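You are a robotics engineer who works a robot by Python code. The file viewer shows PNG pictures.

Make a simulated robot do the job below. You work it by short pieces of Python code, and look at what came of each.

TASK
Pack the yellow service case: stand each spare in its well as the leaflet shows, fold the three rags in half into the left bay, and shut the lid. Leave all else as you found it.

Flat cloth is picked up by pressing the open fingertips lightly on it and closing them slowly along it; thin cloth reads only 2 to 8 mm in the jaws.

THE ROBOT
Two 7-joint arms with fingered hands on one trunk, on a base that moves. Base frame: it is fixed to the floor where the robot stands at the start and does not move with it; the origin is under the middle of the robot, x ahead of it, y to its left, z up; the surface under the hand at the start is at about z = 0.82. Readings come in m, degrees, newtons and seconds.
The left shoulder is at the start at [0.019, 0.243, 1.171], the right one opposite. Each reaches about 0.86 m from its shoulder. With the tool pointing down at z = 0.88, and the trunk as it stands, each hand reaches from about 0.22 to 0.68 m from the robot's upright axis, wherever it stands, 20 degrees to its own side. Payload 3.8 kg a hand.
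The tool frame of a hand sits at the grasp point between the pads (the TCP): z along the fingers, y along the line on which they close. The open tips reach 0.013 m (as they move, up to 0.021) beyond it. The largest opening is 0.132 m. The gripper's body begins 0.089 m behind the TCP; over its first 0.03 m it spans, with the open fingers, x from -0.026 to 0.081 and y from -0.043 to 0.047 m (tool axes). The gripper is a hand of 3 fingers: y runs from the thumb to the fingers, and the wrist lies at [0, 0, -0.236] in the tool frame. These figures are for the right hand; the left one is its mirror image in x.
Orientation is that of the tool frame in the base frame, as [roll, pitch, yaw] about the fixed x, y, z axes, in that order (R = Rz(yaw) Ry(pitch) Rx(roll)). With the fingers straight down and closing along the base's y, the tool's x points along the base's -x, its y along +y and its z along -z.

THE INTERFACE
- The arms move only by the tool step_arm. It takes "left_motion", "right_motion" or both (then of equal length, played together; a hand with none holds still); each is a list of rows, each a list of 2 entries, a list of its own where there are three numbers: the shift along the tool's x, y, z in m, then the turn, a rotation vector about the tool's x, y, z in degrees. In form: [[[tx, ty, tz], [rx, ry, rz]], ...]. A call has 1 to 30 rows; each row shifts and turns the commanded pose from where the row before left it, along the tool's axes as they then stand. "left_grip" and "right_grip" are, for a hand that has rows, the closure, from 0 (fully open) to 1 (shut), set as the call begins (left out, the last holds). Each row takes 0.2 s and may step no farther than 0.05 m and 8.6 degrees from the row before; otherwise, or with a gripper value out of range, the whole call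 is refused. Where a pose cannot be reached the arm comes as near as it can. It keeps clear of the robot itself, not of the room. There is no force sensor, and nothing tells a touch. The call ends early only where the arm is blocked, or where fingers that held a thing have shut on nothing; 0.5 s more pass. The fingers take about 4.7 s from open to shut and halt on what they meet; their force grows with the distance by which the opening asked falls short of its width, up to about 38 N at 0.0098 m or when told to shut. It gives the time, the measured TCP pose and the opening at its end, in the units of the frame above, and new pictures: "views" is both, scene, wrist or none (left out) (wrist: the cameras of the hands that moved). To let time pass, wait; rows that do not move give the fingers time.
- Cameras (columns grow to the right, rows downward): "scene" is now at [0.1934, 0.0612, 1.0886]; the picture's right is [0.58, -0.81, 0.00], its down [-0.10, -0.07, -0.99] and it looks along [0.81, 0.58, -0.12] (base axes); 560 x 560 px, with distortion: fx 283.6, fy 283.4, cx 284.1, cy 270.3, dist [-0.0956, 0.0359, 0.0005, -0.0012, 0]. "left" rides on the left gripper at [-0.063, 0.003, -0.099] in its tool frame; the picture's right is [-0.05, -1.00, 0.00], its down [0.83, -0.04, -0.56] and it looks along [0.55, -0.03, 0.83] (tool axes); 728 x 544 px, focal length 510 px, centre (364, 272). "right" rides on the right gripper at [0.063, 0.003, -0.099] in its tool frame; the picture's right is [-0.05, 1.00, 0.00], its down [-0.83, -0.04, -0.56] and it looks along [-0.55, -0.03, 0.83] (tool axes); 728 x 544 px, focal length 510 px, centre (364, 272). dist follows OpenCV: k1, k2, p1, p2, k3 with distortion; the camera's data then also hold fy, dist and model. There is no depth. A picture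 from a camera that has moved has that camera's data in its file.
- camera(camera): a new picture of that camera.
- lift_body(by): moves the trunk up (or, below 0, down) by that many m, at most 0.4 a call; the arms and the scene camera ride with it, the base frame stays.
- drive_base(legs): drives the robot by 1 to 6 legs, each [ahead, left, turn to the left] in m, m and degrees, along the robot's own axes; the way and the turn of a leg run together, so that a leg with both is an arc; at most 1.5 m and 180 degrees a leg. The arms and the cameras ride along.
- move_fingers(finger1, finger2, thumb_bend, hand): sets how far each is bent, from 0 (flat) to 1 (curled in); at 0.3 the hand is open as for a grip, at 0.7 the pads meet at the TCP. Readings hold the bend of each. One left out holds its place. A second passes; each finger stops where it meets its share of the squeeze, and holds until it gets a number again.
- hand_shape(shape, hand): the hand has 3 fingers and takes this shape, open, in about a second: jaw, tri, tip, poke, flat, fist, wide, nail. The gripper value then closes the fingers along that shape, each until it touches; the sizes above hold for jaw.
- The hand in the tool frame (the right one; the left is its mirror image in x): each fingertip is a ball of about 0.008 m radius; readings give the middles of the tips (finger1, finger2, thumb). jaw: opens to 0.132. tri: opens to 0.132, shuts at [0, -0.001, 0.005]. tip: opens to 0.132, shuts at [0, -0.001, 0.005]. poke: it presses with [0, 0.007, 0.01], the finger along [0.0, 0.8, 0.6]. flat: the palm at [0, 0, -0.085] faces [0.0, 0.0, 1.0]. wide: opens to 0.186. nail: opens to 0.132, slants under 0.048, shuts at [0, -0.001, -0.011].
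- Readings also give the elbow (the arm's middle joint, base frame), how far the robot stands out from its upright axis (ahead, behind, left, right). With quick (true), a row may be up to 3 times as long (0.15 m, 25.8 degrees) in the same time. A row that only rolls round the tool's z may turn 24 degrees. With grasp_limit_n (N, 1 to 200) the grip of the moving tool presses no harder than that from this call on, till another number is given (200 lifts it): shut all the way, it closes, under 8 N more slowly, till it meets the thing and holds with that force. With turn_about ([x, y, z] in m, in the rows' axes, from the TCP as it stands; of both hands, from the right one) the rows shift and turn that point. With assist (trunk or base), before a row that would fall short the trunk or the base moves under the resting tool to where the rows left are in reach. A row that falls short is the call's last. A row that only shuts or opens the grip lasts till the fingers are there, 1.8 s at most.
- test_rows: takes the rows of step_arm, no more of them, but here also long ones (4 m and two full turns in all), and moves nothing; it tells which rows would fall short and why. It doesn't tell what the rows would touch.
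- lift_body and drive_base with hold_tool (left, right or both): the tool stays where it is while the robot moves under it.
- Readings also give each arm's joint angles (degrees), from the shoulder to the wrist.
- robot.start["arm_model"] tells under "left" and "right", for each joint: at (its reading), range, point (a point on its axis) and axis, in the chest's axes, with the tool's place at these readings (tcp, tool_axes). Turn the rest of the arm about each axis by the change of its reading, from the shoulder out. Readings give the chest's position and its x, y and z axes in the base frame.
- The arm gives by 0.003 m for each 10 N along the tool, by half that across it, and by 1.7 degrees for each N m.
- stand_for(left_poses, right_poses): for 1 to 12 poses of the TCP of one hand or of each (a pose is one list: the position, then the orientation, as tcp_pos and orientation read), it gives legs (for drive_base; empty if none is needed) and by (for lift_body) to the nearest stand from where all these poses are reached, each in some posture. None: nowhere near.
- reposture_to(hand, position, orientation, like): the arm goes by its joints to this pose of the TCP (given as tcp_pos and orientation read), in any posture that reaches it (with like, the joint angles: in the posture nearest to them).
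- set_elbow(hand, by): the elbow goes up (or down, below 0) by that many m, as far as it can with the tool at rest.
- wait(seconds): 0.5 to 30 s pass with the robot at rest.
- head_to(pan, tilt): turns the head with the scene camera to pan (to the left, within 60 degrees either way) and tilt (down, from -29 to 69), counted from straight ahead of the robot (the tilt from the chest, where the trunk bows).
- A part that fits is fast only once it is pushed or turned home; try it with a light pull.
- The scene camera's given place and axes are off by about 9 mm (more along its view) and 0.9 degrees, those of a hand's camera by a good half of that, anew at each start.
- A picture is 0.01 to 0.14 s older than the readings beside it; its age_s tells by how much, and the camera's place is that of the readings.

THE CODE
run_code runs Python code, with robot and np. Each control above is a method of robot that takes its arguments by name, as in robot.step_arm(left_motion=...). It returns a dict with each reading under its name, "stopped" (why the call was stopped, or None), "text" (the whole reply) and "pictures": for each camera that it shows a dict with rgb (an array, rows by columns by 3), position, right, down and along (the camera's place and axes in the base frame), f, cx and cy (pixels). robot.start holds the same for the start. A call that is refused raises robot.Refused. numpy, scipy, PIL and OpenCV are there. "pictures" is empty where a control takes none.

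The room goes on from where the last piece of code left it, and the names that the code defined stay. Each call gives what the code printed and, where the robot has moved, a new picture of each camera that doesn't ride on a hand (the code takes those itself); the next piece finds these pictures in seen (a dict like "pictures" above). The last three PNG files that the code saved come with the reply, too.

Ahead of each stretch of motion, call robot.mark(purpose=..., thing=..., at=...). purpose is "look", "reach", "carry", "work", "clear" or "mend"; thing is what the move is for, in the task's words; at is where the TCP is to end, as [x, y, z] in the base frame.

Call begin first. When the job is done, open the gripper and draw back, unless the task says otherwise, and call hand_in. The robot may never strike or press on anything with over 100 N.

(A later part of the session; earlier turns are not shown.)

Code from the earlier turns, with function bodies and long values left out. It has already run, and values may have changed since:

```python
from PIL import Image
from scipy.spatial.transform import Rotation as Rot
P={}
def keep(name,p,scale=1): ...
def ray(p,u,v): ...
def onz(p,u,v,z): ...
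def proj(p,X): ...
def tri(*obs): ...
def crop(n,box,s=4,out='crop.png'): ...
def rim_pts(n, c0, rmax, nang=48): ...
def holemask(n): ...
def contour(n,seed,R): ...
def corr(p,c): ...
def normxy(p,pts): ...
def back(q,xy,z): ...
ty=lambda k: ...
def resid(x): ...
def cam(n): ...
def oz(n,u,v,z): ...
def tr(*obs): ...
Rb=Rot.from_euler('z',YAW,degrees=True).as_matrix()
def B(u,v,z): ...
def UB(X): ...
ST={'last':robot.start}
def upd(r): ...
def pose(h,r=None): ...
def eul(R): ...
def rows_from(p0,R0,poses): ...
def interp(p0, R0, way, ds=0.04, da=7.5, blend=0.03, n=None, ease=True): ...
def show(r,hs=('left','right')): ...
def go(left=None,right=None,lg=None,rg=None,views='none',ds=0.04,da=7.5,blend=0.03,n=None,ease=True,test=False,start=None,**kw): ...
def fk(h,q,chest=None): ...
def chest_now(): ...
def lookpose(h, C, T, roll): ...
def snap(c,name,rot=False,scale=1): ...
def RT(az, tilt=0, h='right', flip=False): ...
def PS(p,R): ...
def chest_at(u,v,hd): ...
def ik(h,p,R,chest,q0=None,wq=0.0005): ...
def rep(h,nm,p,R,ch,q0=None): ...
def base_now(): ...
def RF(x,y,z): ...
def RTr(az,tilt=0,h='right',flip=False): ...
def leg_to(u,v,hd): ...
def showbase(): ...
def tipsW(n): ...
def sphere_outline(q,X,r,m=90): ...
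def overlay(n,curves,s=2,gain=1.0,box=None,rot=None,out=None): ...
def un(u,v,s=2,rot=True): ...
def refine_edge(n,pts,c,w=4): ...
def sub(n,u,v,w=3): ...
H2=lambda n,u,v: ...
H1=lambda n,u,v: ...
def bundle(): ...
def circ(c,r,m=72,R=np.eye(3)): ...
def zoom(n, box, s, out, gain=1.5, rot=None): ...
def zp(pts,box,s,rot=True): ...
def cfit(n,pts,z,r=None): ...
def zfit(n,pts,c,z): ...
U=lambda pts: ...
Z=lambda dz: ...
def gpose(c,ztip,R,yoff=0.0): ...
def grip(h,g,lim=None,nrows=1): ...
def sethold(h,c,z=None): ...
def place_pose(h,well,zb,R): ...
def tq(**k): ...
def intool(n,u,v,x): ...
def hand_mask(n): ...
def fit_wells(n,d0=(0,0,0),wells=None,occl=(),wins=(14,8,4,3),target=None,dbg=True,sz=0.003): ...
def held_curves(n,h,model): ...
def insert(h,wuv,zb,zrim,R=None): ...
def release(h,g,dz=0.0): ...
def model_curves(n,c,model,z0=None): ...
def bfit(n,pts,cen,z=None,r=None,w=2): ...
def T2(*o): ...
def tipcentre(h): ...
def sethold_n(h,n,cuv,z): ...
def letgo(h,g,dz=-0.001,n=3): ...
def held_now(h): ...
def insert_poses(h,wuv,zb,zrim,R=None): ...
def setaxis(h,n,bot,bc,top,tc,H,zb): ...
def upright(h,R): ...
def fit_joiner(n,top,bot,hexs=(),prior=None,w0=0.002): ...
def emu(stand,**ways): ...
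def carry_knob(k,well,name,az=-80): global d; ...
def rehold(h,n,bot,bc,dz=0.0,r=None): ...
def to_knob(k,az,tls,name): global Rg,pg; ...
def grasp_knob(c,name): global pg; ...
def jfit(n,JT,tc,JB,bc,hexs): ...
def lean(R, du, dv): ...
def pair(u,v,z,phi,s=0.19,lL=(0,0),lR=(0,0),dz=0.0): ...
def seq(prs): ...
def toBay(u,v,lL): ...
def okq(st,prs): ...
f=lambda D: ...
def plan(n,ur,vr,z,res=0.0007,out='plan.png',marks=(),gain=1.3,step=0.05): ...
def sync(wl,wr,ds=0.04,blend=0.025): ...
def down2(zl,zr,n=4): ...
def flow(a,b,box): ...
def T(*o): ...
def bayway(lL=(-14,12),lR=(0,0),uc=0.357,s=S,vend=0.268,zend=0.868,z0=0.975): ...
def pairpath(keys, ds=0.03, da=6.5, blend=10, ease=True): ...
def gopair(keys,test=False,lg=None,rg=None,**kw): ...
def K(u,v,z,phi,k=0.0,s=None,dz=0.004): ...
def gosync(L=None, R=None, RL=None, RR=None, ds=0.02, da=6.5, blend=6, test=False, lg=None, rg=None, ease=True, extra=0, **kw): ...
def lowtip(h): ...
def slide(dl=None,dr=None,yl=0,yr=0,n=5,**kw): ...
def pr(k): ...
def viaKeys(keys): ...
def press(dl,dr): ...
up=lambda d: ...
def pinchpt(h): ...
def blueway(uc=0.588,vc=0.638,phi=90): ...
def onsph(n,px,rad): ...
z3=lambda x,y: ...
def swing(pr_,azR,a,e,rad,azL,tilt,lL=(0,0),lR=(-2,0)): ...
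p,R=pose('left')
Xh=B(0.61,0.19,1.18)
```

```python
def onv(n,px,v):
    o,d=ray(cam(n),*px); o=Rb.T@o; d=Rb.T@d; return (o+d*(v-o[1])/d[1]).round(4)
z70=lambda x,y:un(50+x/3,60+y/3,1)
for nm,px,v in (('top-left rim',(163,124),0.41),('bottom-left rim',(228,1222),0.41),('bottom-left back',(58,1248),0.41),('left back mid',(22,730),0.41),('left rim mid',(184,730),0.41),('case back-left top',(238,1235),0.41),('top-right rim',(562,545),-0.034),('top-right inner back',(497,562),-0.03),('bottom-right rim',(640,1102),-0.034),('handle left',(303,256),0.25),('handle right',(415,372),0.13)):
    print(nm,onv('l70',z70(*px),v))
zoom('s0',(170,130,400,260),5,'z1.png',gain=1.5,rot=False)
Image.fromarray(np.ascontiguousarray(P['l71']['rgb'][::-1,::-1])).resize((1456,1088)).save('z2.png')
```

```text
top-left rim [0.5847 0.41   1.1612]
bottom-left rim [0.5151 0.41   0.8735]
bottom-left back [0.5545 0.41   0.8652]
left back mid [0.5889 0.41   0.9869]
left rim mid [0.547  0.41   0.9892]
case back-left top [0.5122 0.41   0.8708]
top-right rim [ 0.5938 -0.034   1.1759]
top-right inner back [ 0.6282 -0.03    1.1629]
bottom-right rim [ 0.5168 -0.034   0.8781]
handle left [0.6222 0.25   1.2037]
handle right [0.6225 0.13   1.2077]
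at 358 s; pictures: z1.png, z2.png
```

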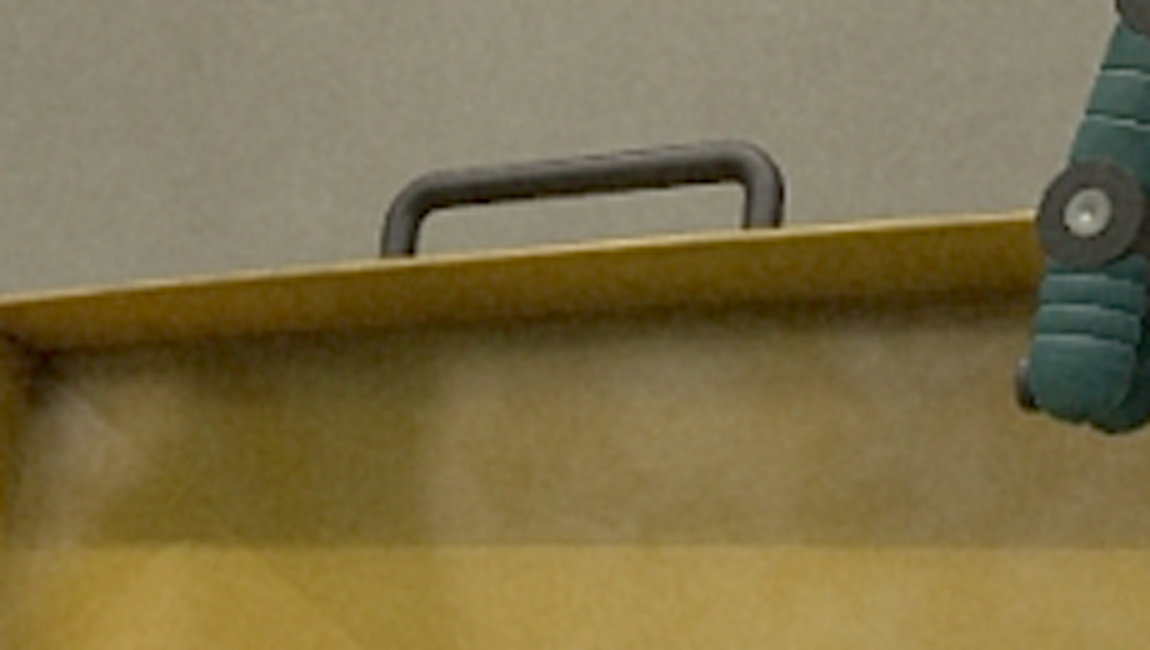

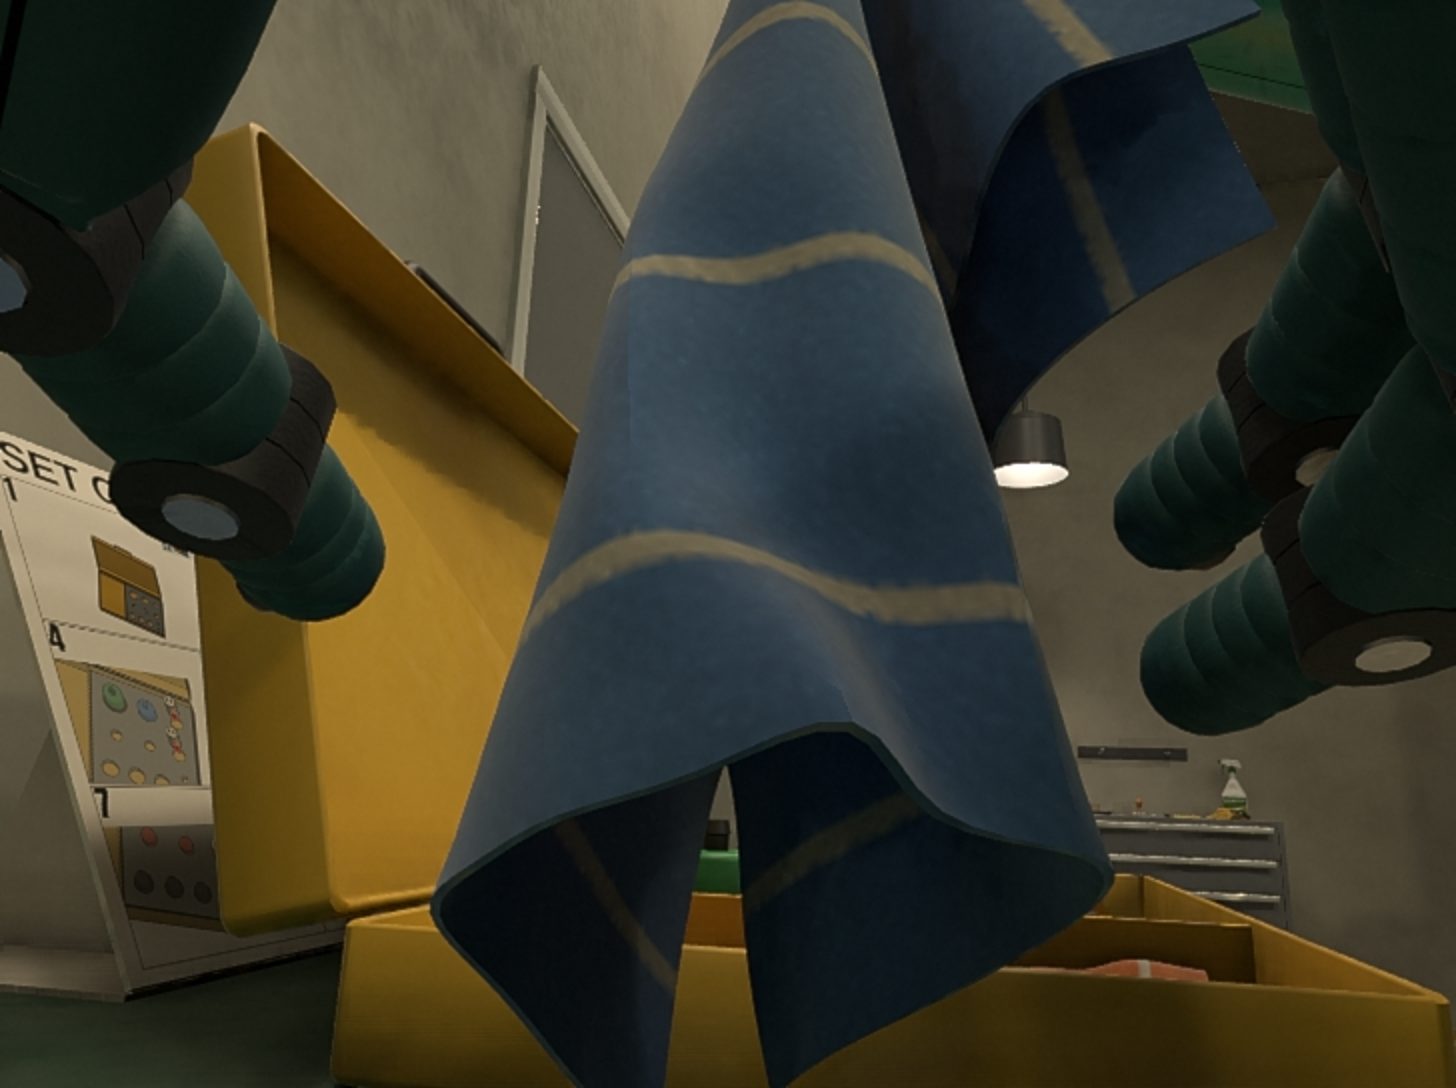

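```python
HU,HZ=0.514,0.871
def lidpt(th,r,n,v):  # r along the lid from the hinge, n toward its outer face
    t=np.radians(th); return np.array([HU-r*np.cos(t)+n*np.sin(t),v,HZ+r*np.sin(t)+n*np.cos(t)])
print(lidpt(104,0.345,0.02,0.188),lidpt(0,0.345,0.02,0.188))
def Rhandle(tilt,side,az=90):
    # pointing down and forward by 'tilt'; 'side' leans the wrist to the right about the closing direction
    R=lean(RT(az,0,'right'),-tilt,0); y=R[:,1]
    for s in (1,-1):
        R2=Rot.from_rotvec(y*np.radians(side*s)).as_matrix()@R
        if UB(R2[:,2])[1]*side>=0: return R2
def hway(t0,t1,s0,s1,az=90,v=0.188,depth=0.008):
    w=[]
    for th in (104,90,75,60,45,30,20,10,0):
        f=1-th/104; R=Rhandle(t0+(t1-t0)*f,s0+(s1-s0)*f,az); w.append((B(*lidpt(th,0.345,0.02,v))+depth*R[:,2],R))
    return w
away=[(B(0.42,0.6,1.0),lean(RT(-150,0,'left'),-5,8))]
for az in (90,-90):
  for t0,t1,s0,s1 in ((45,20,0,0),(45,20,0,30),(45,20,10,40),(50,15,10,45),(50,25,20,50)):
    w=[(B(0.3,0.2,1.05),lean(RT(az/2,0,'right'),-20,0))]+hway(t0,t1,s0,s1,az)
    t=robot.test_rows(right_motion=rows_from(*pose('right'),w),left_motion=rows_from(*pose('left'),away*len(w)))
    print(az,(t0,t1,s0,s1),t['text'].split('\n')[0][:230])
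```

```text
[0.6169 0.188  1.2009] [0.169 0.188 0.891]
90 (45, 20, 0, 0) right hand would fall short: row 7, 8, 9, 10 (row 7: joint 4 at its end (1 is at the shoulder); short by 0.051 m and 2.0 degrees; the last pose is in reach with the trunk moved by -0.3 m; with assist the robot looks for a place fr
90 (45, 20, 0, 30) every row is in reach
90 (45, 20, 10, 40) right hand would fall short: row 10 (row 10: joint 6, 7 at its end (1 is at the shoulder); short by 0.031 m and 2.0 degrees; another posture of the arm reaches the last pose; with assist the robot looks for a place from which the 
90 (50, 15, 10, 45) right hand would fall short: row 10 (row 10: joint 6, 7 at its end (1 is at the shoulder); short by 0.015 m and 1.0 degrees; another posture of the arm reaches the last pose; with assist the robot looks for a place from which the 
90 (50, 25, 20, 50) right hand would fall short: row 9, 10 (row 9: joint 6, 7 at its end (1 is at the shoulder); short by 0.015 m and 1.0 degrees; another posture of the arm reaches the last pose; with assist the robot looks for a place from which th
-90 (45, 20, 0, 0) right hand would fall short: row 7, 8, 9, 10 (row 7: joint 4 at its end (1 is at the shoulder); short by 0.051 m and 2.0 degrees; the last pose is in reach with the trunk moved by -0.3 m; with assist the robot looks for a place fr
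-90 (45, 20, 0, 30) every row is in reach
-90 (45, 20, 10, 40) every row is in reach
-90 (50, 15, 10, 45) every row is in reach
-90 (50, 25, 20, 50) every row is in reach
at 358 s; pictures: scene
```

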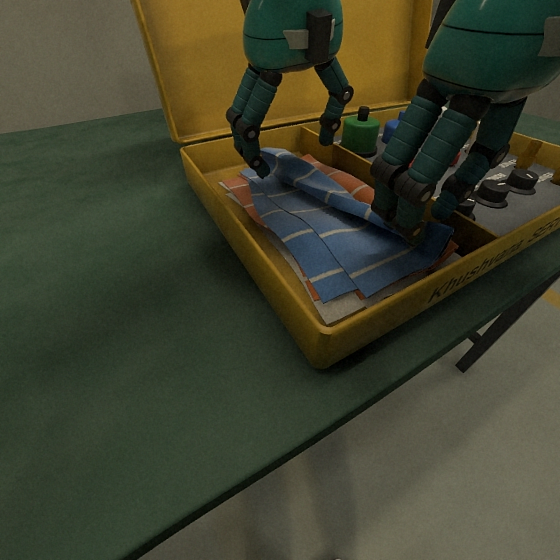

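```python
Rk=lean(RT(-90,0,'left'),1.0,7)
Rw=lean(RT(-70,0,'right'),-30,0)
a=dict(L=[(0.423,0.305,0.90),(0.41,0.335,0.915),(0.40,0.358,0.895),(0.40,0.356,0.862)],RL=[pose('left')[1],lean(RT(-135,0,'left'),-5,8),Rk,Rk],
       R=[(0.255,0.28,0.905),(0.28,0.23,0.99),(0.34,0.18,1.09),(0.37,0.17,1.13)],RR=[pose('right')[1],lean(RT(-20,0,'right'),-10,0),lean(RT(-55,0,'right'),-24,0),Rw],ds=0.03,da=8)
t=dict(a); t['L']=a['L']+[(0.40,0.305,0.862),(0.40,0.268,0.868)]; t['RL']=a['RL']+[Rk,Rk]; t['R']=a['R']+[a['R'][-1]]*2; t['RR']=a['RR']+[Rw]*2
if gosync(**t,test=True):
    robot.mark(purpose='mend',thing='blue rag',at=B(0.40,0.356,0.862).tolist())
    r=gosync(**a,lg=1-0.085/0.132,rg=1-0.06/0.132)
    p,R=pose('left'); print([UB(p+R@np.array(t)) for t in ST['last']['left_fingertips']])
    snap('left','l76',rot=True); snap('scene','s34',scale=2)
```

```text
18 rows every row is in reach
t 361.9 stopped None base [-0.1775, 0.4962, 11.7]
  left uvz [0.4009 0.3563 0.8615] z_t [-0.018 -0.125 -0.992] x_t [-0.002 -0.992  0.125] w 0.0819 q [84.4, 5.1, -60.3, 63.3, -111.2, 88.1, 72.3] elb [0.29  0.661 1.084]
  right uvz [0.37   0.1692 1.1303] z_t [ 0.502  0.006 -0.865] x_t [-0.298  0.94  -0.167] w 0.0593 q [101.3, 105.3, -68.6, 126.9, 95.0, -74.0, 26.2] elb [ 0.022 -0.019  1.292]
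[array([0.35  , 0.368 , 0.8555]), array([0.351 , 0.3436, 0.8587]), array([0.4518, 0.3558, 0.8564])]
at 362 s; pictures: scene, l76.png, s34.png
```

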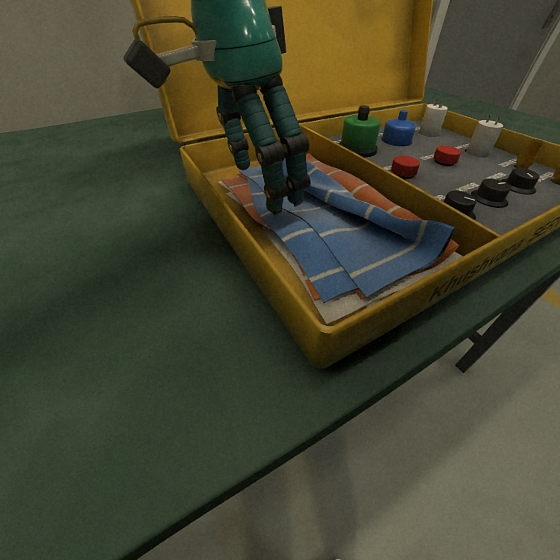

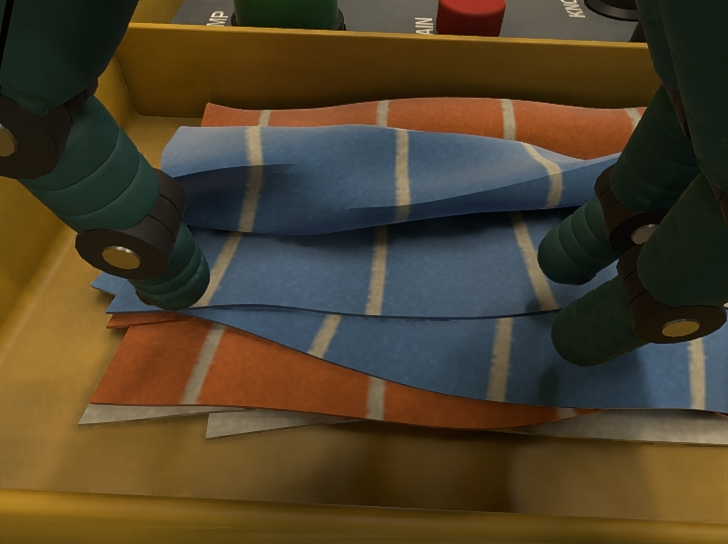

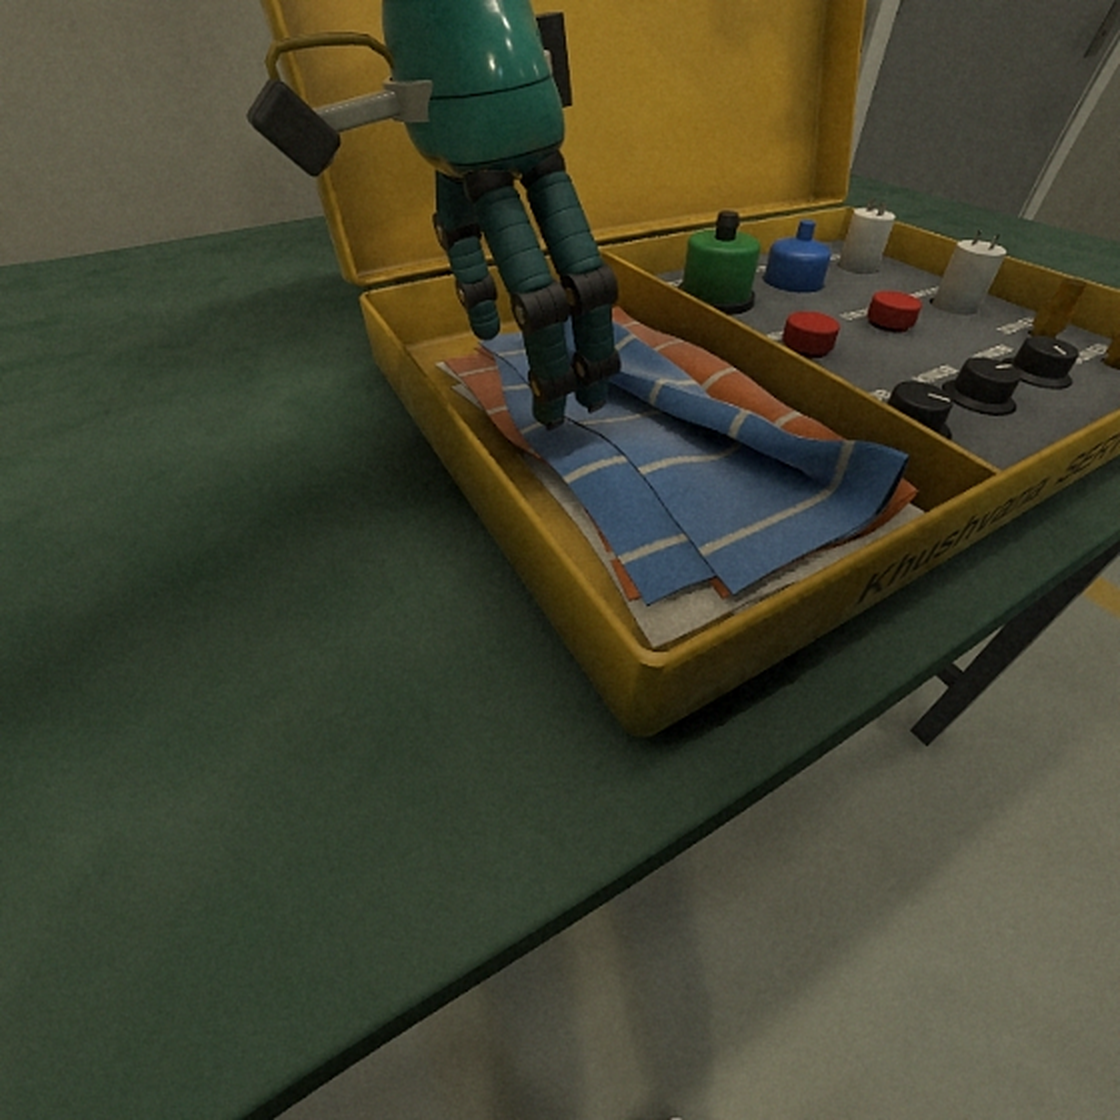

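```python
robot.mark(purpose='mend',thing='blue rag',at=B(0.40,0.268,0.868).tolist())
r=gosync(L=[(0.40,0.335,0.859),(0.40,0.298,0.861)],ds=0.012)
snap('left','l77',rot=True); snap('scene','s35',scale=2)
```

```text
t 363.5 stopped None base [-0.1775, 0.4962, 11.7]
  left uvz [0.3996 0.298  0.8617] z_t [-0.016 -0.125 -0.992] x_t [-0.002 -0.992  0.125] w 0.0819 q [90.9, -6.9, -60.0, 43.7, -110.4, 84.2, 67.1] elb [0.264 0.593 1.105]
at 364 s; pictures: scene, l77.png, s35.png
```

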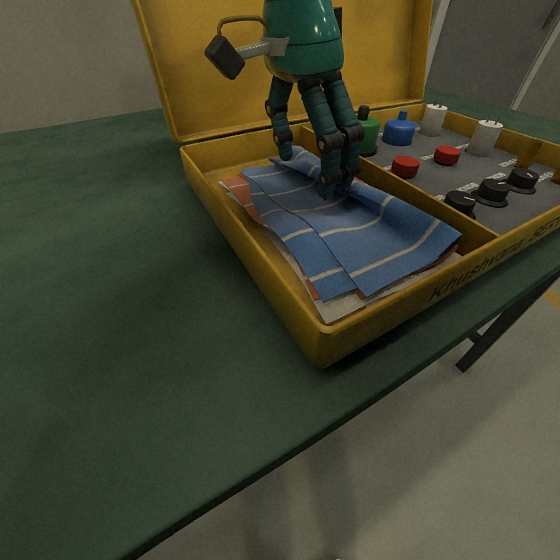

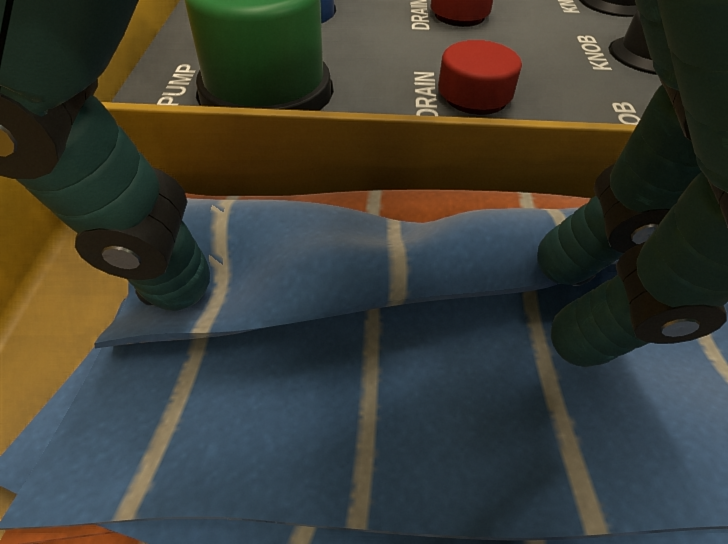

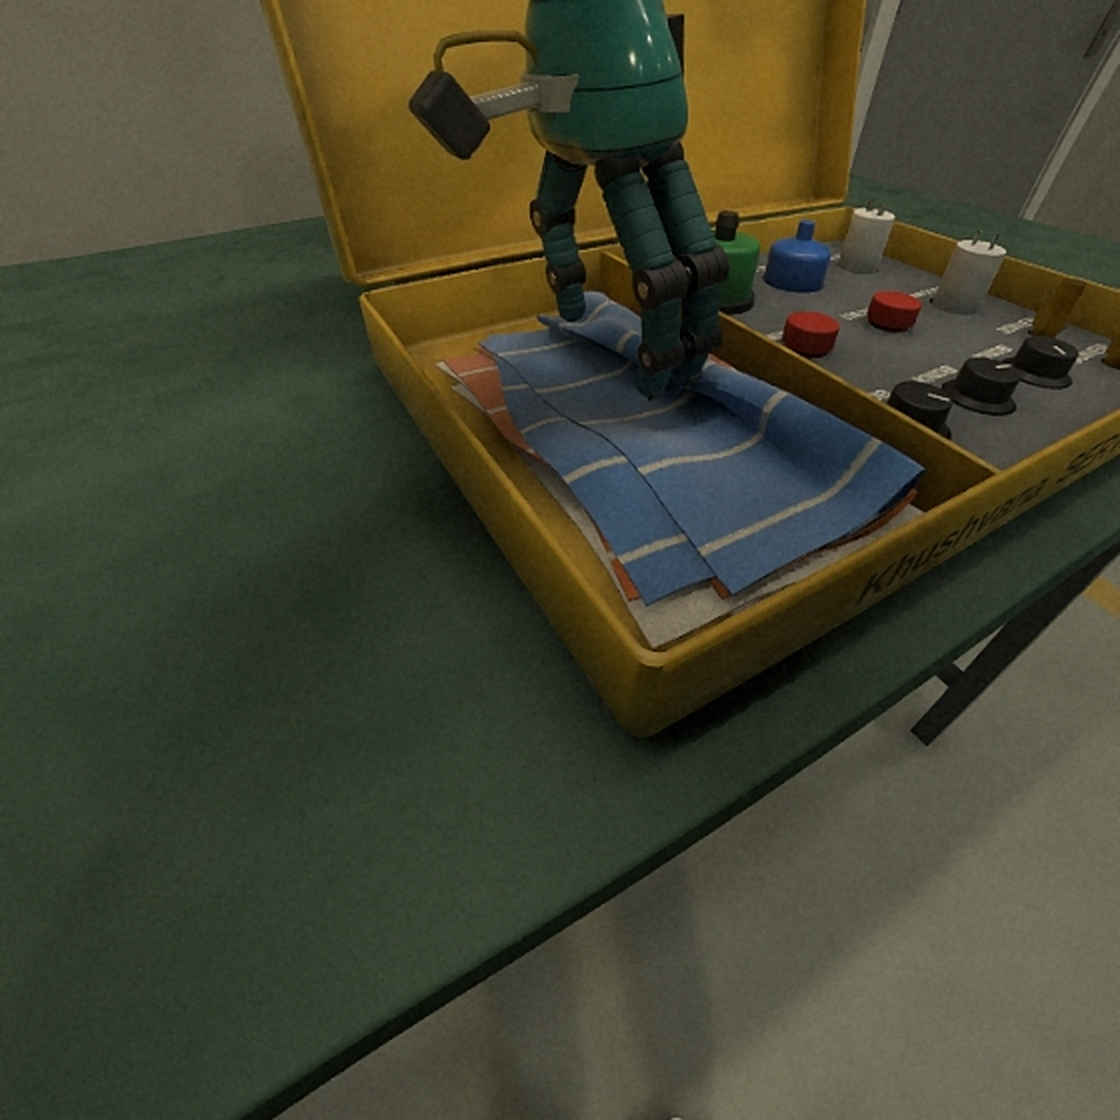

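```python
a=dict(L=[(0.40,0.28,0.862),(0.40,0.263,0.863)],ds=0.010)
if gosync(**a,test=True):
    r=gosync(**a)
    p,R=pose('left'); print([UB(p+R@np.array(t)) for t in ST['last']['left_fingertips']])
    snap('left','l78',rot=True); snap('scene','s36',scale=2)
```

```text
5 rows every row is in reach
t 365.1 stopped None base [-0.1775, 0.4963, 11.7]
  left uvz [0.3996 0.2628 0.8625] z_t [-0.016 -0.127 -0.992] x_t [-0.002 -0.992  0.127] w 0.0819 q [102.2, -23.0, -57.6, 8.7, -104.6, 77.7, 51.9] elb [0.204 0.511 1.143]
[array([0.3487, 0.2745, 0.8564]), array([0.3497, 0.2501, 0.8597]), array([0.4505, 0.2624, 0.8575])]
at 365 s; pictures: scene, l78.png, s36.png
```

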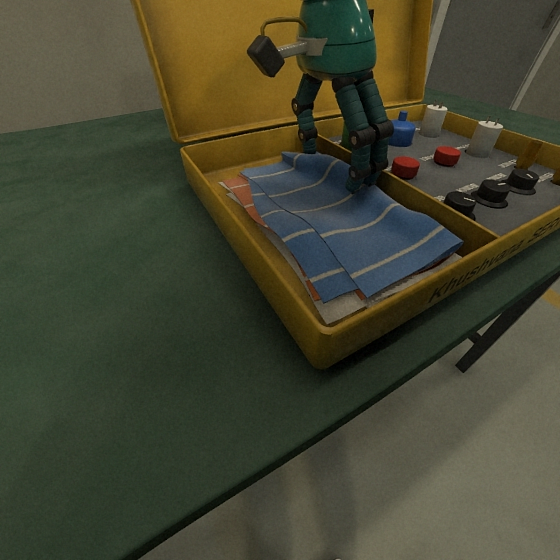

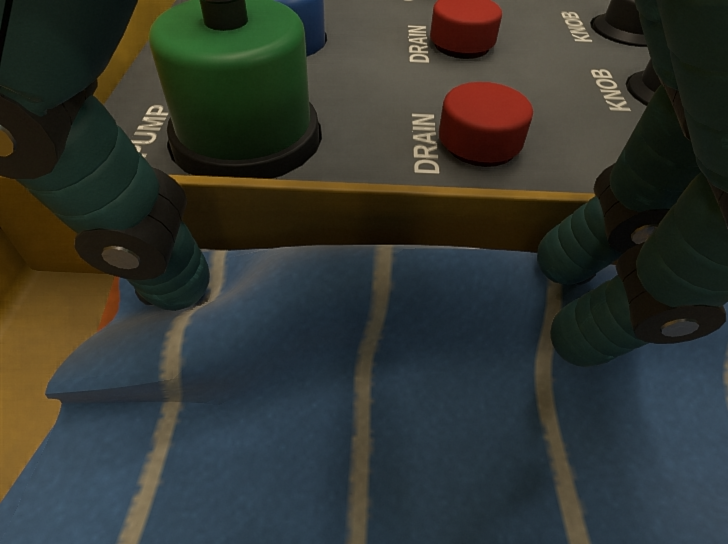

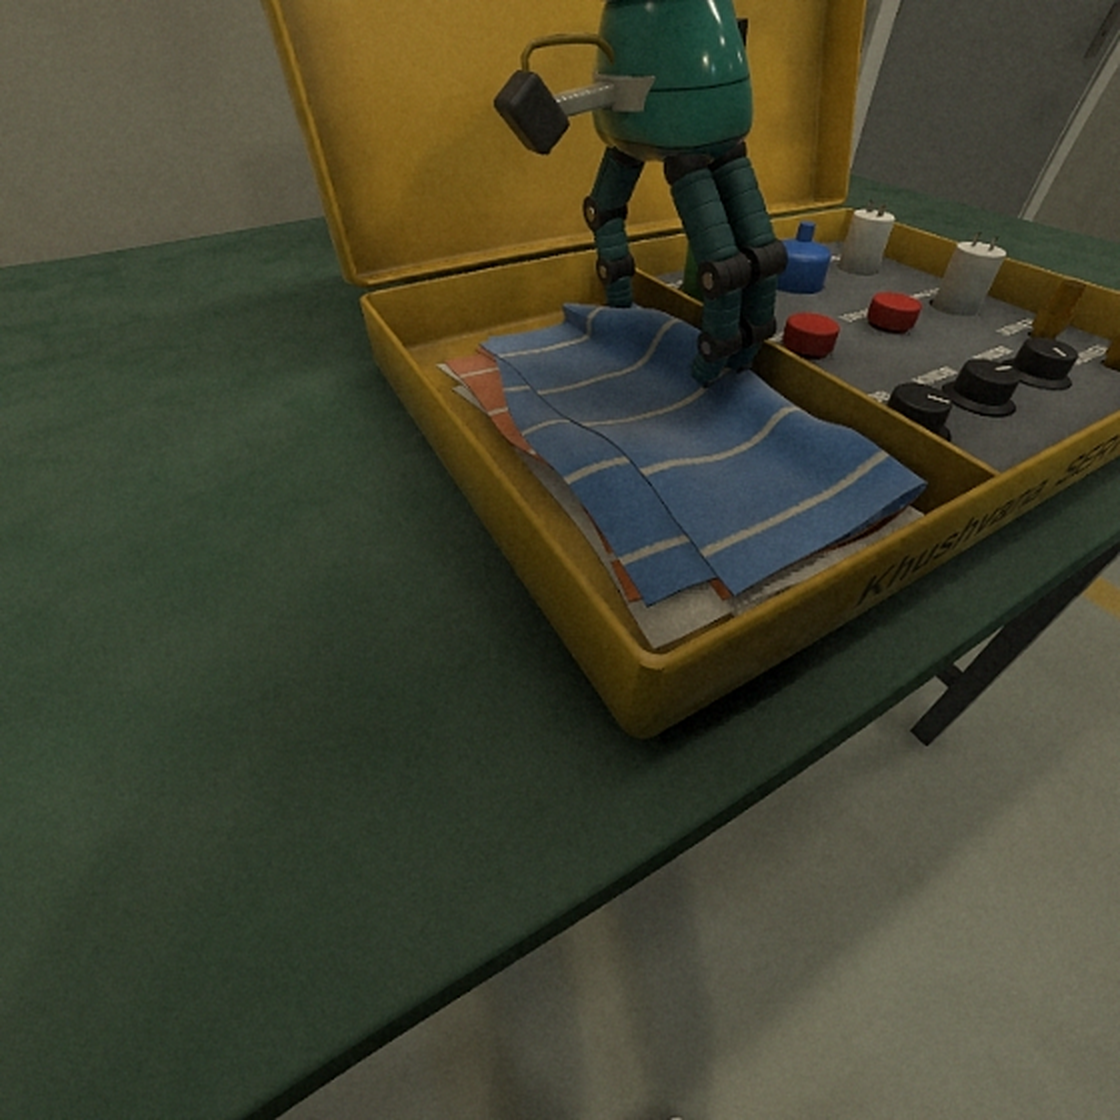

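```python
robot.mark(purpose='clear',thing='blue rag',at=B(0.39,0.32,0.95).tolist())
r=gosync(L=[(0.398,0.266,0.885),(0.392,0.30,0.925),(0.385,0.35,0.95)],ds=0.02)
snap('left','l79',rot=True,scale=2); snap('scene','s37',scale=2)
```

```text
t 367.3 stopped None base [-0.1775, 0.4962, 11.7]
  left uvz [0.3855 0.3496 0.9494] z_t [-0.019 -0.124 -0.992] x_t [-0.002 -0.992  0.124] w 0.0819 q [92.4, 7.4, -57.2, 68.9, -104.4, 95.0, 78.2] elb [0.301 0.661 1.132]
at 367 s; pictures: scene, l79.png, s37.png
```

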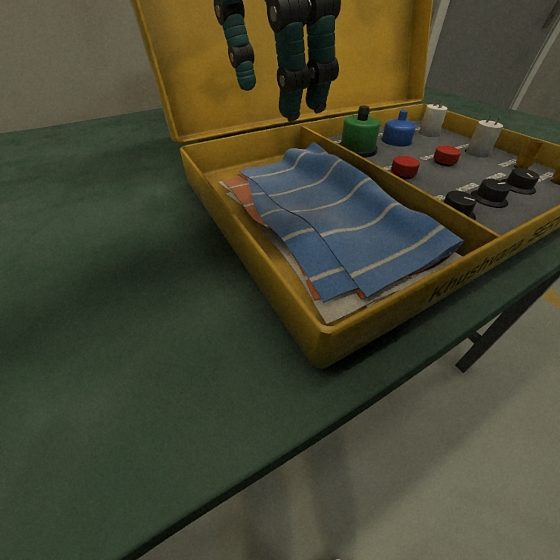

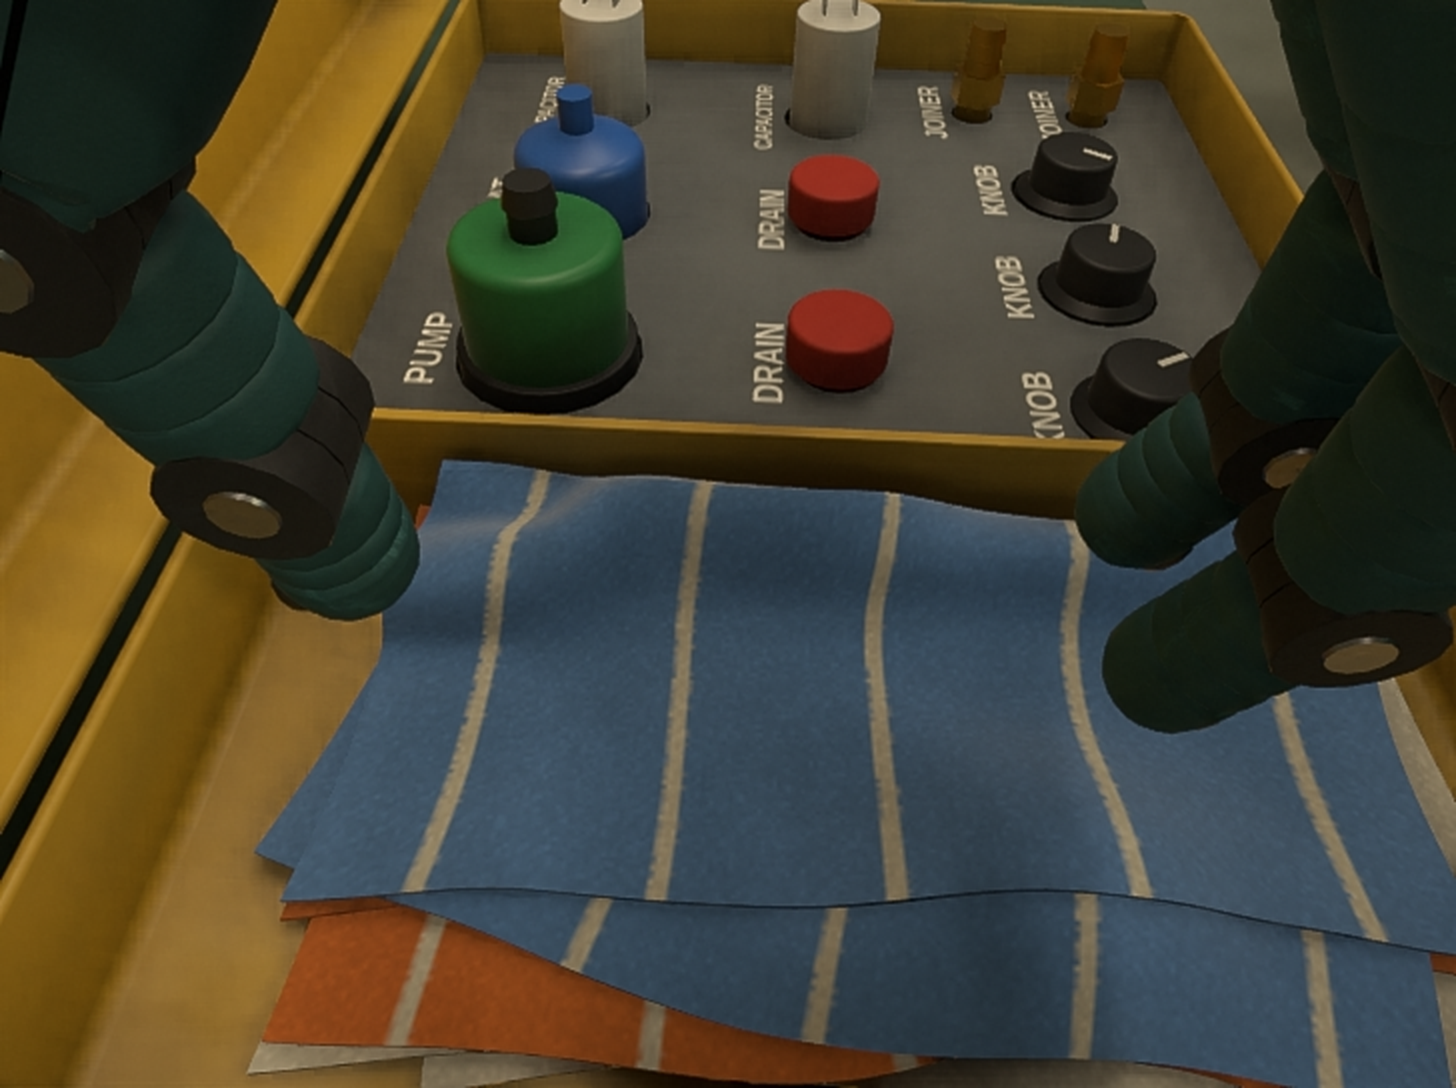

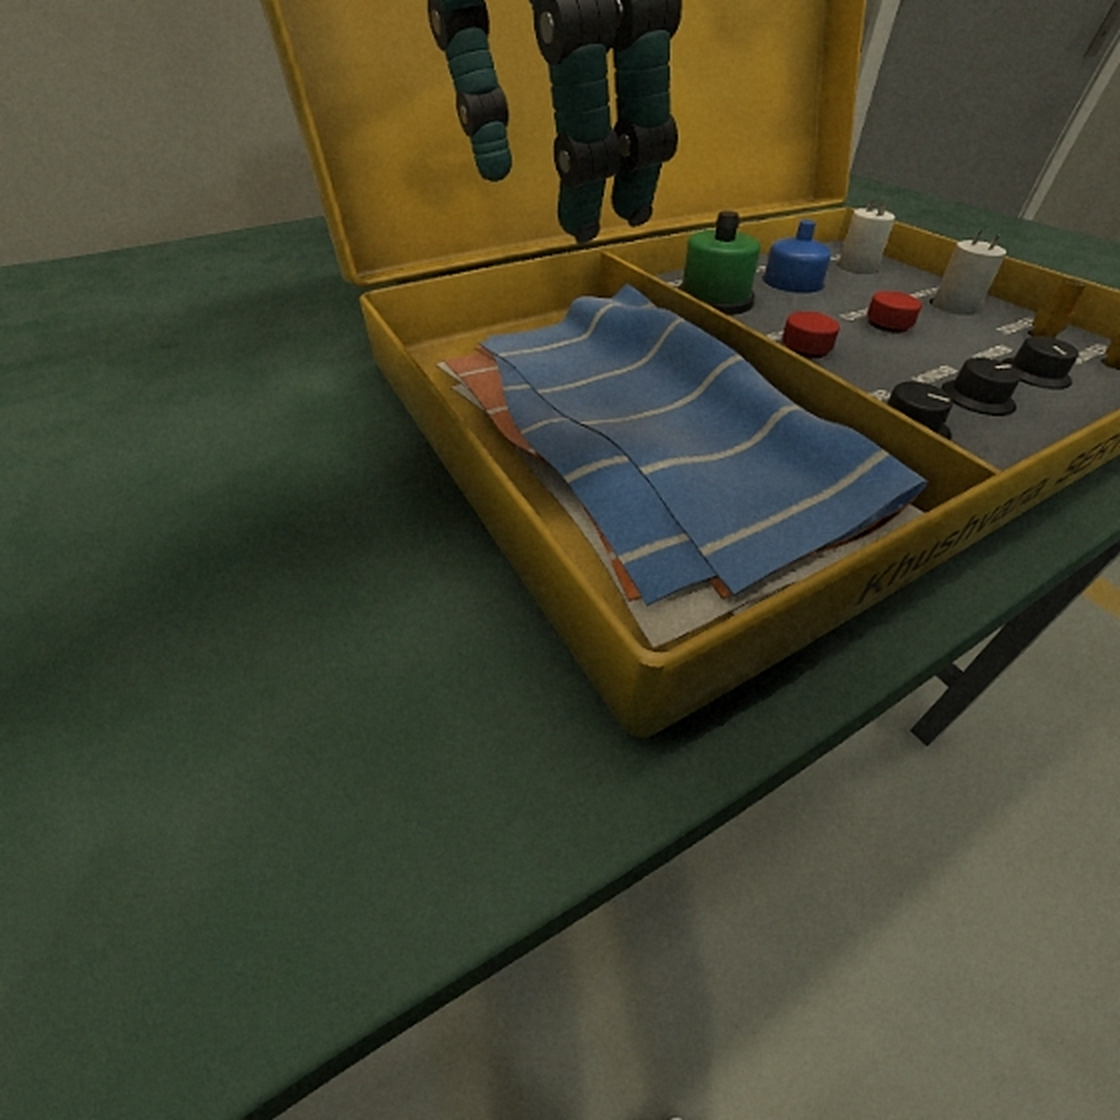

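```python
print('fold far',T(('s37',313.5,141.5),('l79',*un(443,461))),'fold s3',T(('s37',368,178),('l79',*un(893,493))),'top far',T(('s37',240,172),('l79',*un(283,899))),'bot far',UB(oz('l79',*un(257,853),0.834)))
R30=Rhandle(30,0,-90); bar=lidpt(104,0.345,0.02,0.188); pre=B(*bar)-0.055*R30[:,2]
RLa=lean(RT(-90,0,'left'),0,38)
ok=[]
for prm in ((30,30,0,30),(30,30,0,35),(30,30,0,40),(30,27,0,35)):
    w=[(pre,R30)]+hway(*prm,-90)
    t=robot.test_rows(right_motion=rows_from(*pose('right'),w),left_motion=rows_from(*pose('left'),[(B(0.33,0.62,0.98),RLa)]*len(w))); print(prm,t['text'].split('\n')[0][:200])
a=dict(L=[(0.37,0.46,0.965),(0.33,0.62,0.98)],RL=[lean(RT(-90,0,'left'),0,20),RLa],R=[(0.47,0.18,1.225),tuple(UB(pre))],RR=[lean(RT(-82,0,'right'),-30,0),R30],ds=0.03)
print(UB(pre)); gosync(**a,test=True)
```

```text
fold far (array([0.4637, 0.2474, 0.861 ]), [0.0001, 0.0001]) fold s3 (array([0.3496, 0.2515, 0.8589]), [0.0005, 0.0005]) top far (array([0.4798, 0.3507, 0.8344]), [0.0001, 0.0001]) bot far [0.4886 0.3408 0.834 ]
(30, 30, 0, 30) right hand would fall short: row 8, 9 (row 8: joint 1, 4 at its end (1 is at the shoulder); short by 0.021 m and 1.0 degrees; another posture of the arm reaches the last pose; with assist the robot lo
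(30, 30, 0, 35) every row is in reach
(30, 30, 0, 40) every row is in reach
(30, 27, 0, 35) every row is in reach
[0.5894 0.188  1.2485]
12 rows every row is in reach
at 367 s; pictures: scene
```

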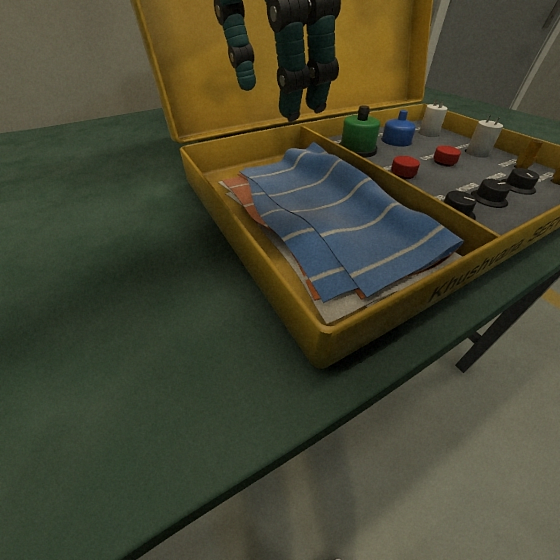

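```python
robot.mark(purpose='reach',thing='lid',at=B(*bar).tolist())
r=gosync(**a,lg=0.0,rg=1-0.032/0.132)
snap('right','r65',rot=True,scale=2); snap('left','l80',rot=True)
```

```text
t 370.2 stopped None base [-0.1775, 0.4962, 11.7]
  left uvz [0.3299 0.6197 0.9807] z_t [ 0.004 -0.616 -0.788] x_t [-0.001 -0.788  0.616] w 0.1313 q [46.1, 59.3, -23.2, 124.8, -85.7, 79.0, 64.5] elb [0.176 0.997 1.055]
  right uvz [0.5892 0.1863 1.2483] z_t [ 0.498 -0.004 -0.867] x_t [-0.002  1.    -0.005] w 0.0312 q [116.0, 63.2, -72.4, 60.0, 91.1, -86.7, 21.1] elb [0.214 0.107 1.324]
at 370 s; pictures: scene, r65.png, l80.png
```

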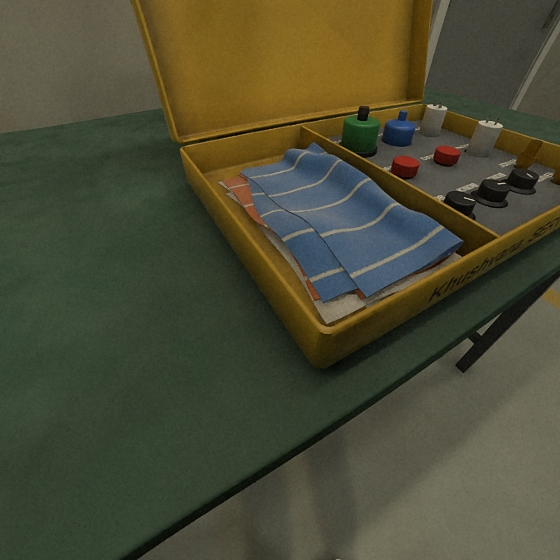

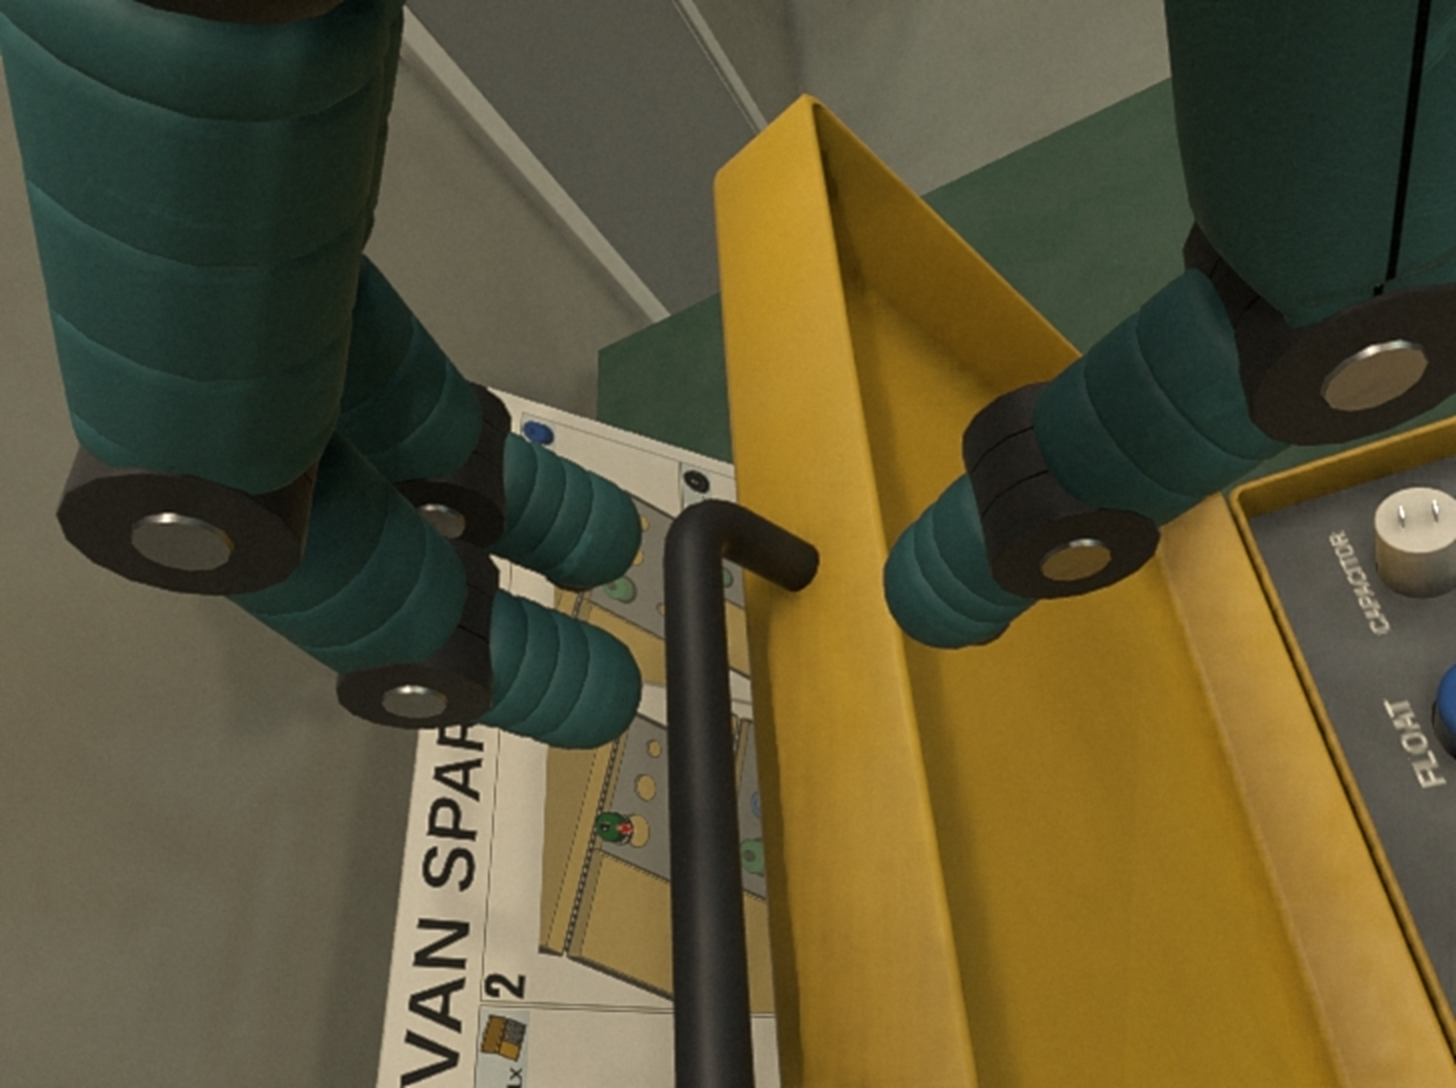

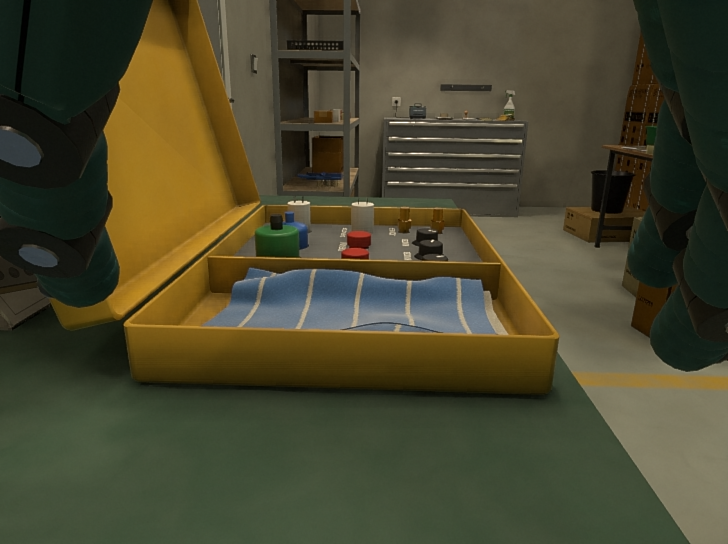

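```python
c1=onv('r65',un(812,97),-0.032); c2=onv('r65',un(716,178),-0.032); print('rim corner',c1,'back corner',c2)
for v in (0.125,0.13,0.135,0.14): print(v,'post base',onv('r65',un(800,565),v),'bend',onv('r65',un(694,515),v))
def plane_hit(n,px,z):
    return UB(oz(n,*px,z))
for z in (1.195,1.2,1.205): print(z,plane_hit('r65',un(712,1080),z),plane_hit('r65',un(697,640),z),'width',np.linalg.norm(plane_hit('r65',un(675,1080),z)-plane_hit('r65',un(751,1080),z)))
for z in (1.165,1.17,1.175): print('rim',z,plane_hit('r65',un(975,1080),z),plane_hit('r65',un(822,105),z))
print('hinge',onv('r65',un(1228,492),-0.032), T(('r65',*un(812,97)),('l70',*z70(562,545))),T(('r65',*un(694,515)),('l70',*z70(415,378))))
```

```text
rim corner [ 0.5974 -0.032   1.1696] back corner [ 0.6371 -0.032   1.1605]
0.125 post base [0.622  0.125  1.1613] bend [0.6319 0.125  1.1927]
0.13 post base [0.6188 0.13   1.1686] bend [0.6284 0.13   1.1987]
0.135 post base [0.6156 0.135  1.1759] bend [0.6248 0.135  1.2048]
0.14 post base [0.6125 0.14   1.1831] bend [0.6213 0.14   1.2108]
1.195 [0.6316 0.2344 1.195 ] [0.6311 0.1571 1.195 ] width 0.013762484121117401
1.2 [0.6286 0.235  1.2   ] [0.6281 0.1602 1.2   ] width 0.01331307591882546
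1.205 [0.6257 0.2357 1.205 ] [0.6252 0.1634 1.205 ] width 0.012863667716533862
rim 1.165 [0.5994 0.2356 1.165 ] [ 0.5961 -0.0328  1.165 ]
rim 1.17 [0.5978 0.2361 1.17  ] [ 0.5946 -0.025   1.17  ]
rim 1.175 [0.5962 0.2366 1.175 ] [ 0.5931 -0.0172  1.175 ]
hinge [ 0.5174 -0.032   0.8719] (array([ 0.5939, -0.0266,  1.1736]), [0.0024, 0.0024]) (array([0.623 , 0.1336, 1.204 ]), [0.0023, 0.0023])
at 370 s; pictures: none, as the robot has not moved
```

```python
HU,HZ=0.517,0.872; TH0=105
bar=lidpt(TH0,0.345,0.023,0.186); print(bar)
pg=B(*bar)+0.007*R30[:,2]
a=dict(R=[tuple(UB(pg-0.03*R30[:,2])),tuple(UB(pg))],RR=R30,ds=0.014)
if gosync(**a,test=True):
    robot.mark(purpose='reach',thing='lid',at=pg.tolist())
    r=gosync(**a)
    snap('right','r66',rot=True)
    r=upd(robot.step_arm(right_motion=[[[0,0,0],[0,0,0]]]*5,right_grip=1.0,grasp_limit_n=8)); show(r,('right',)); print(r['right_fingertips'])
    snap('right','r67',rot=True)
```

```text
[0.6285 0.186  1.1993]
7 rows every row is in reach
t 372.0 stopped None base [-0.1775, 0.4963, 11.7]
  right uvz [0.632  0.1863 1.1945] z_t [ 0.505 -0.001 -0.863] x_t [0.007 1.    0.003] w 0.0312 q [110.6, 57.7, -72.3, 52.4, 89.0, -80.3, 18.2] elb [0.239 0.126 1.297]
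t 374.9 stopped None base [-0.1775, 0.4962, 11.7]
  right uvz [0.6324 0.186  1.1926] z_t [ 0.503 -0.003 -0.864] x_t [0.009 1.    0.002] w 0.0018 q [110.5, 57.8, -72.3, 52.8, 88.9, -80.3, 18.6] elb [0.239 0.125 1.296]
[[0.012, 0.0033, 0.0025], [-0.0111, 0.0047, 0.0027], [0.0001, -0.009, 0.0033]]
at 375 s; pictures: scene, r66.png, r67.png
```

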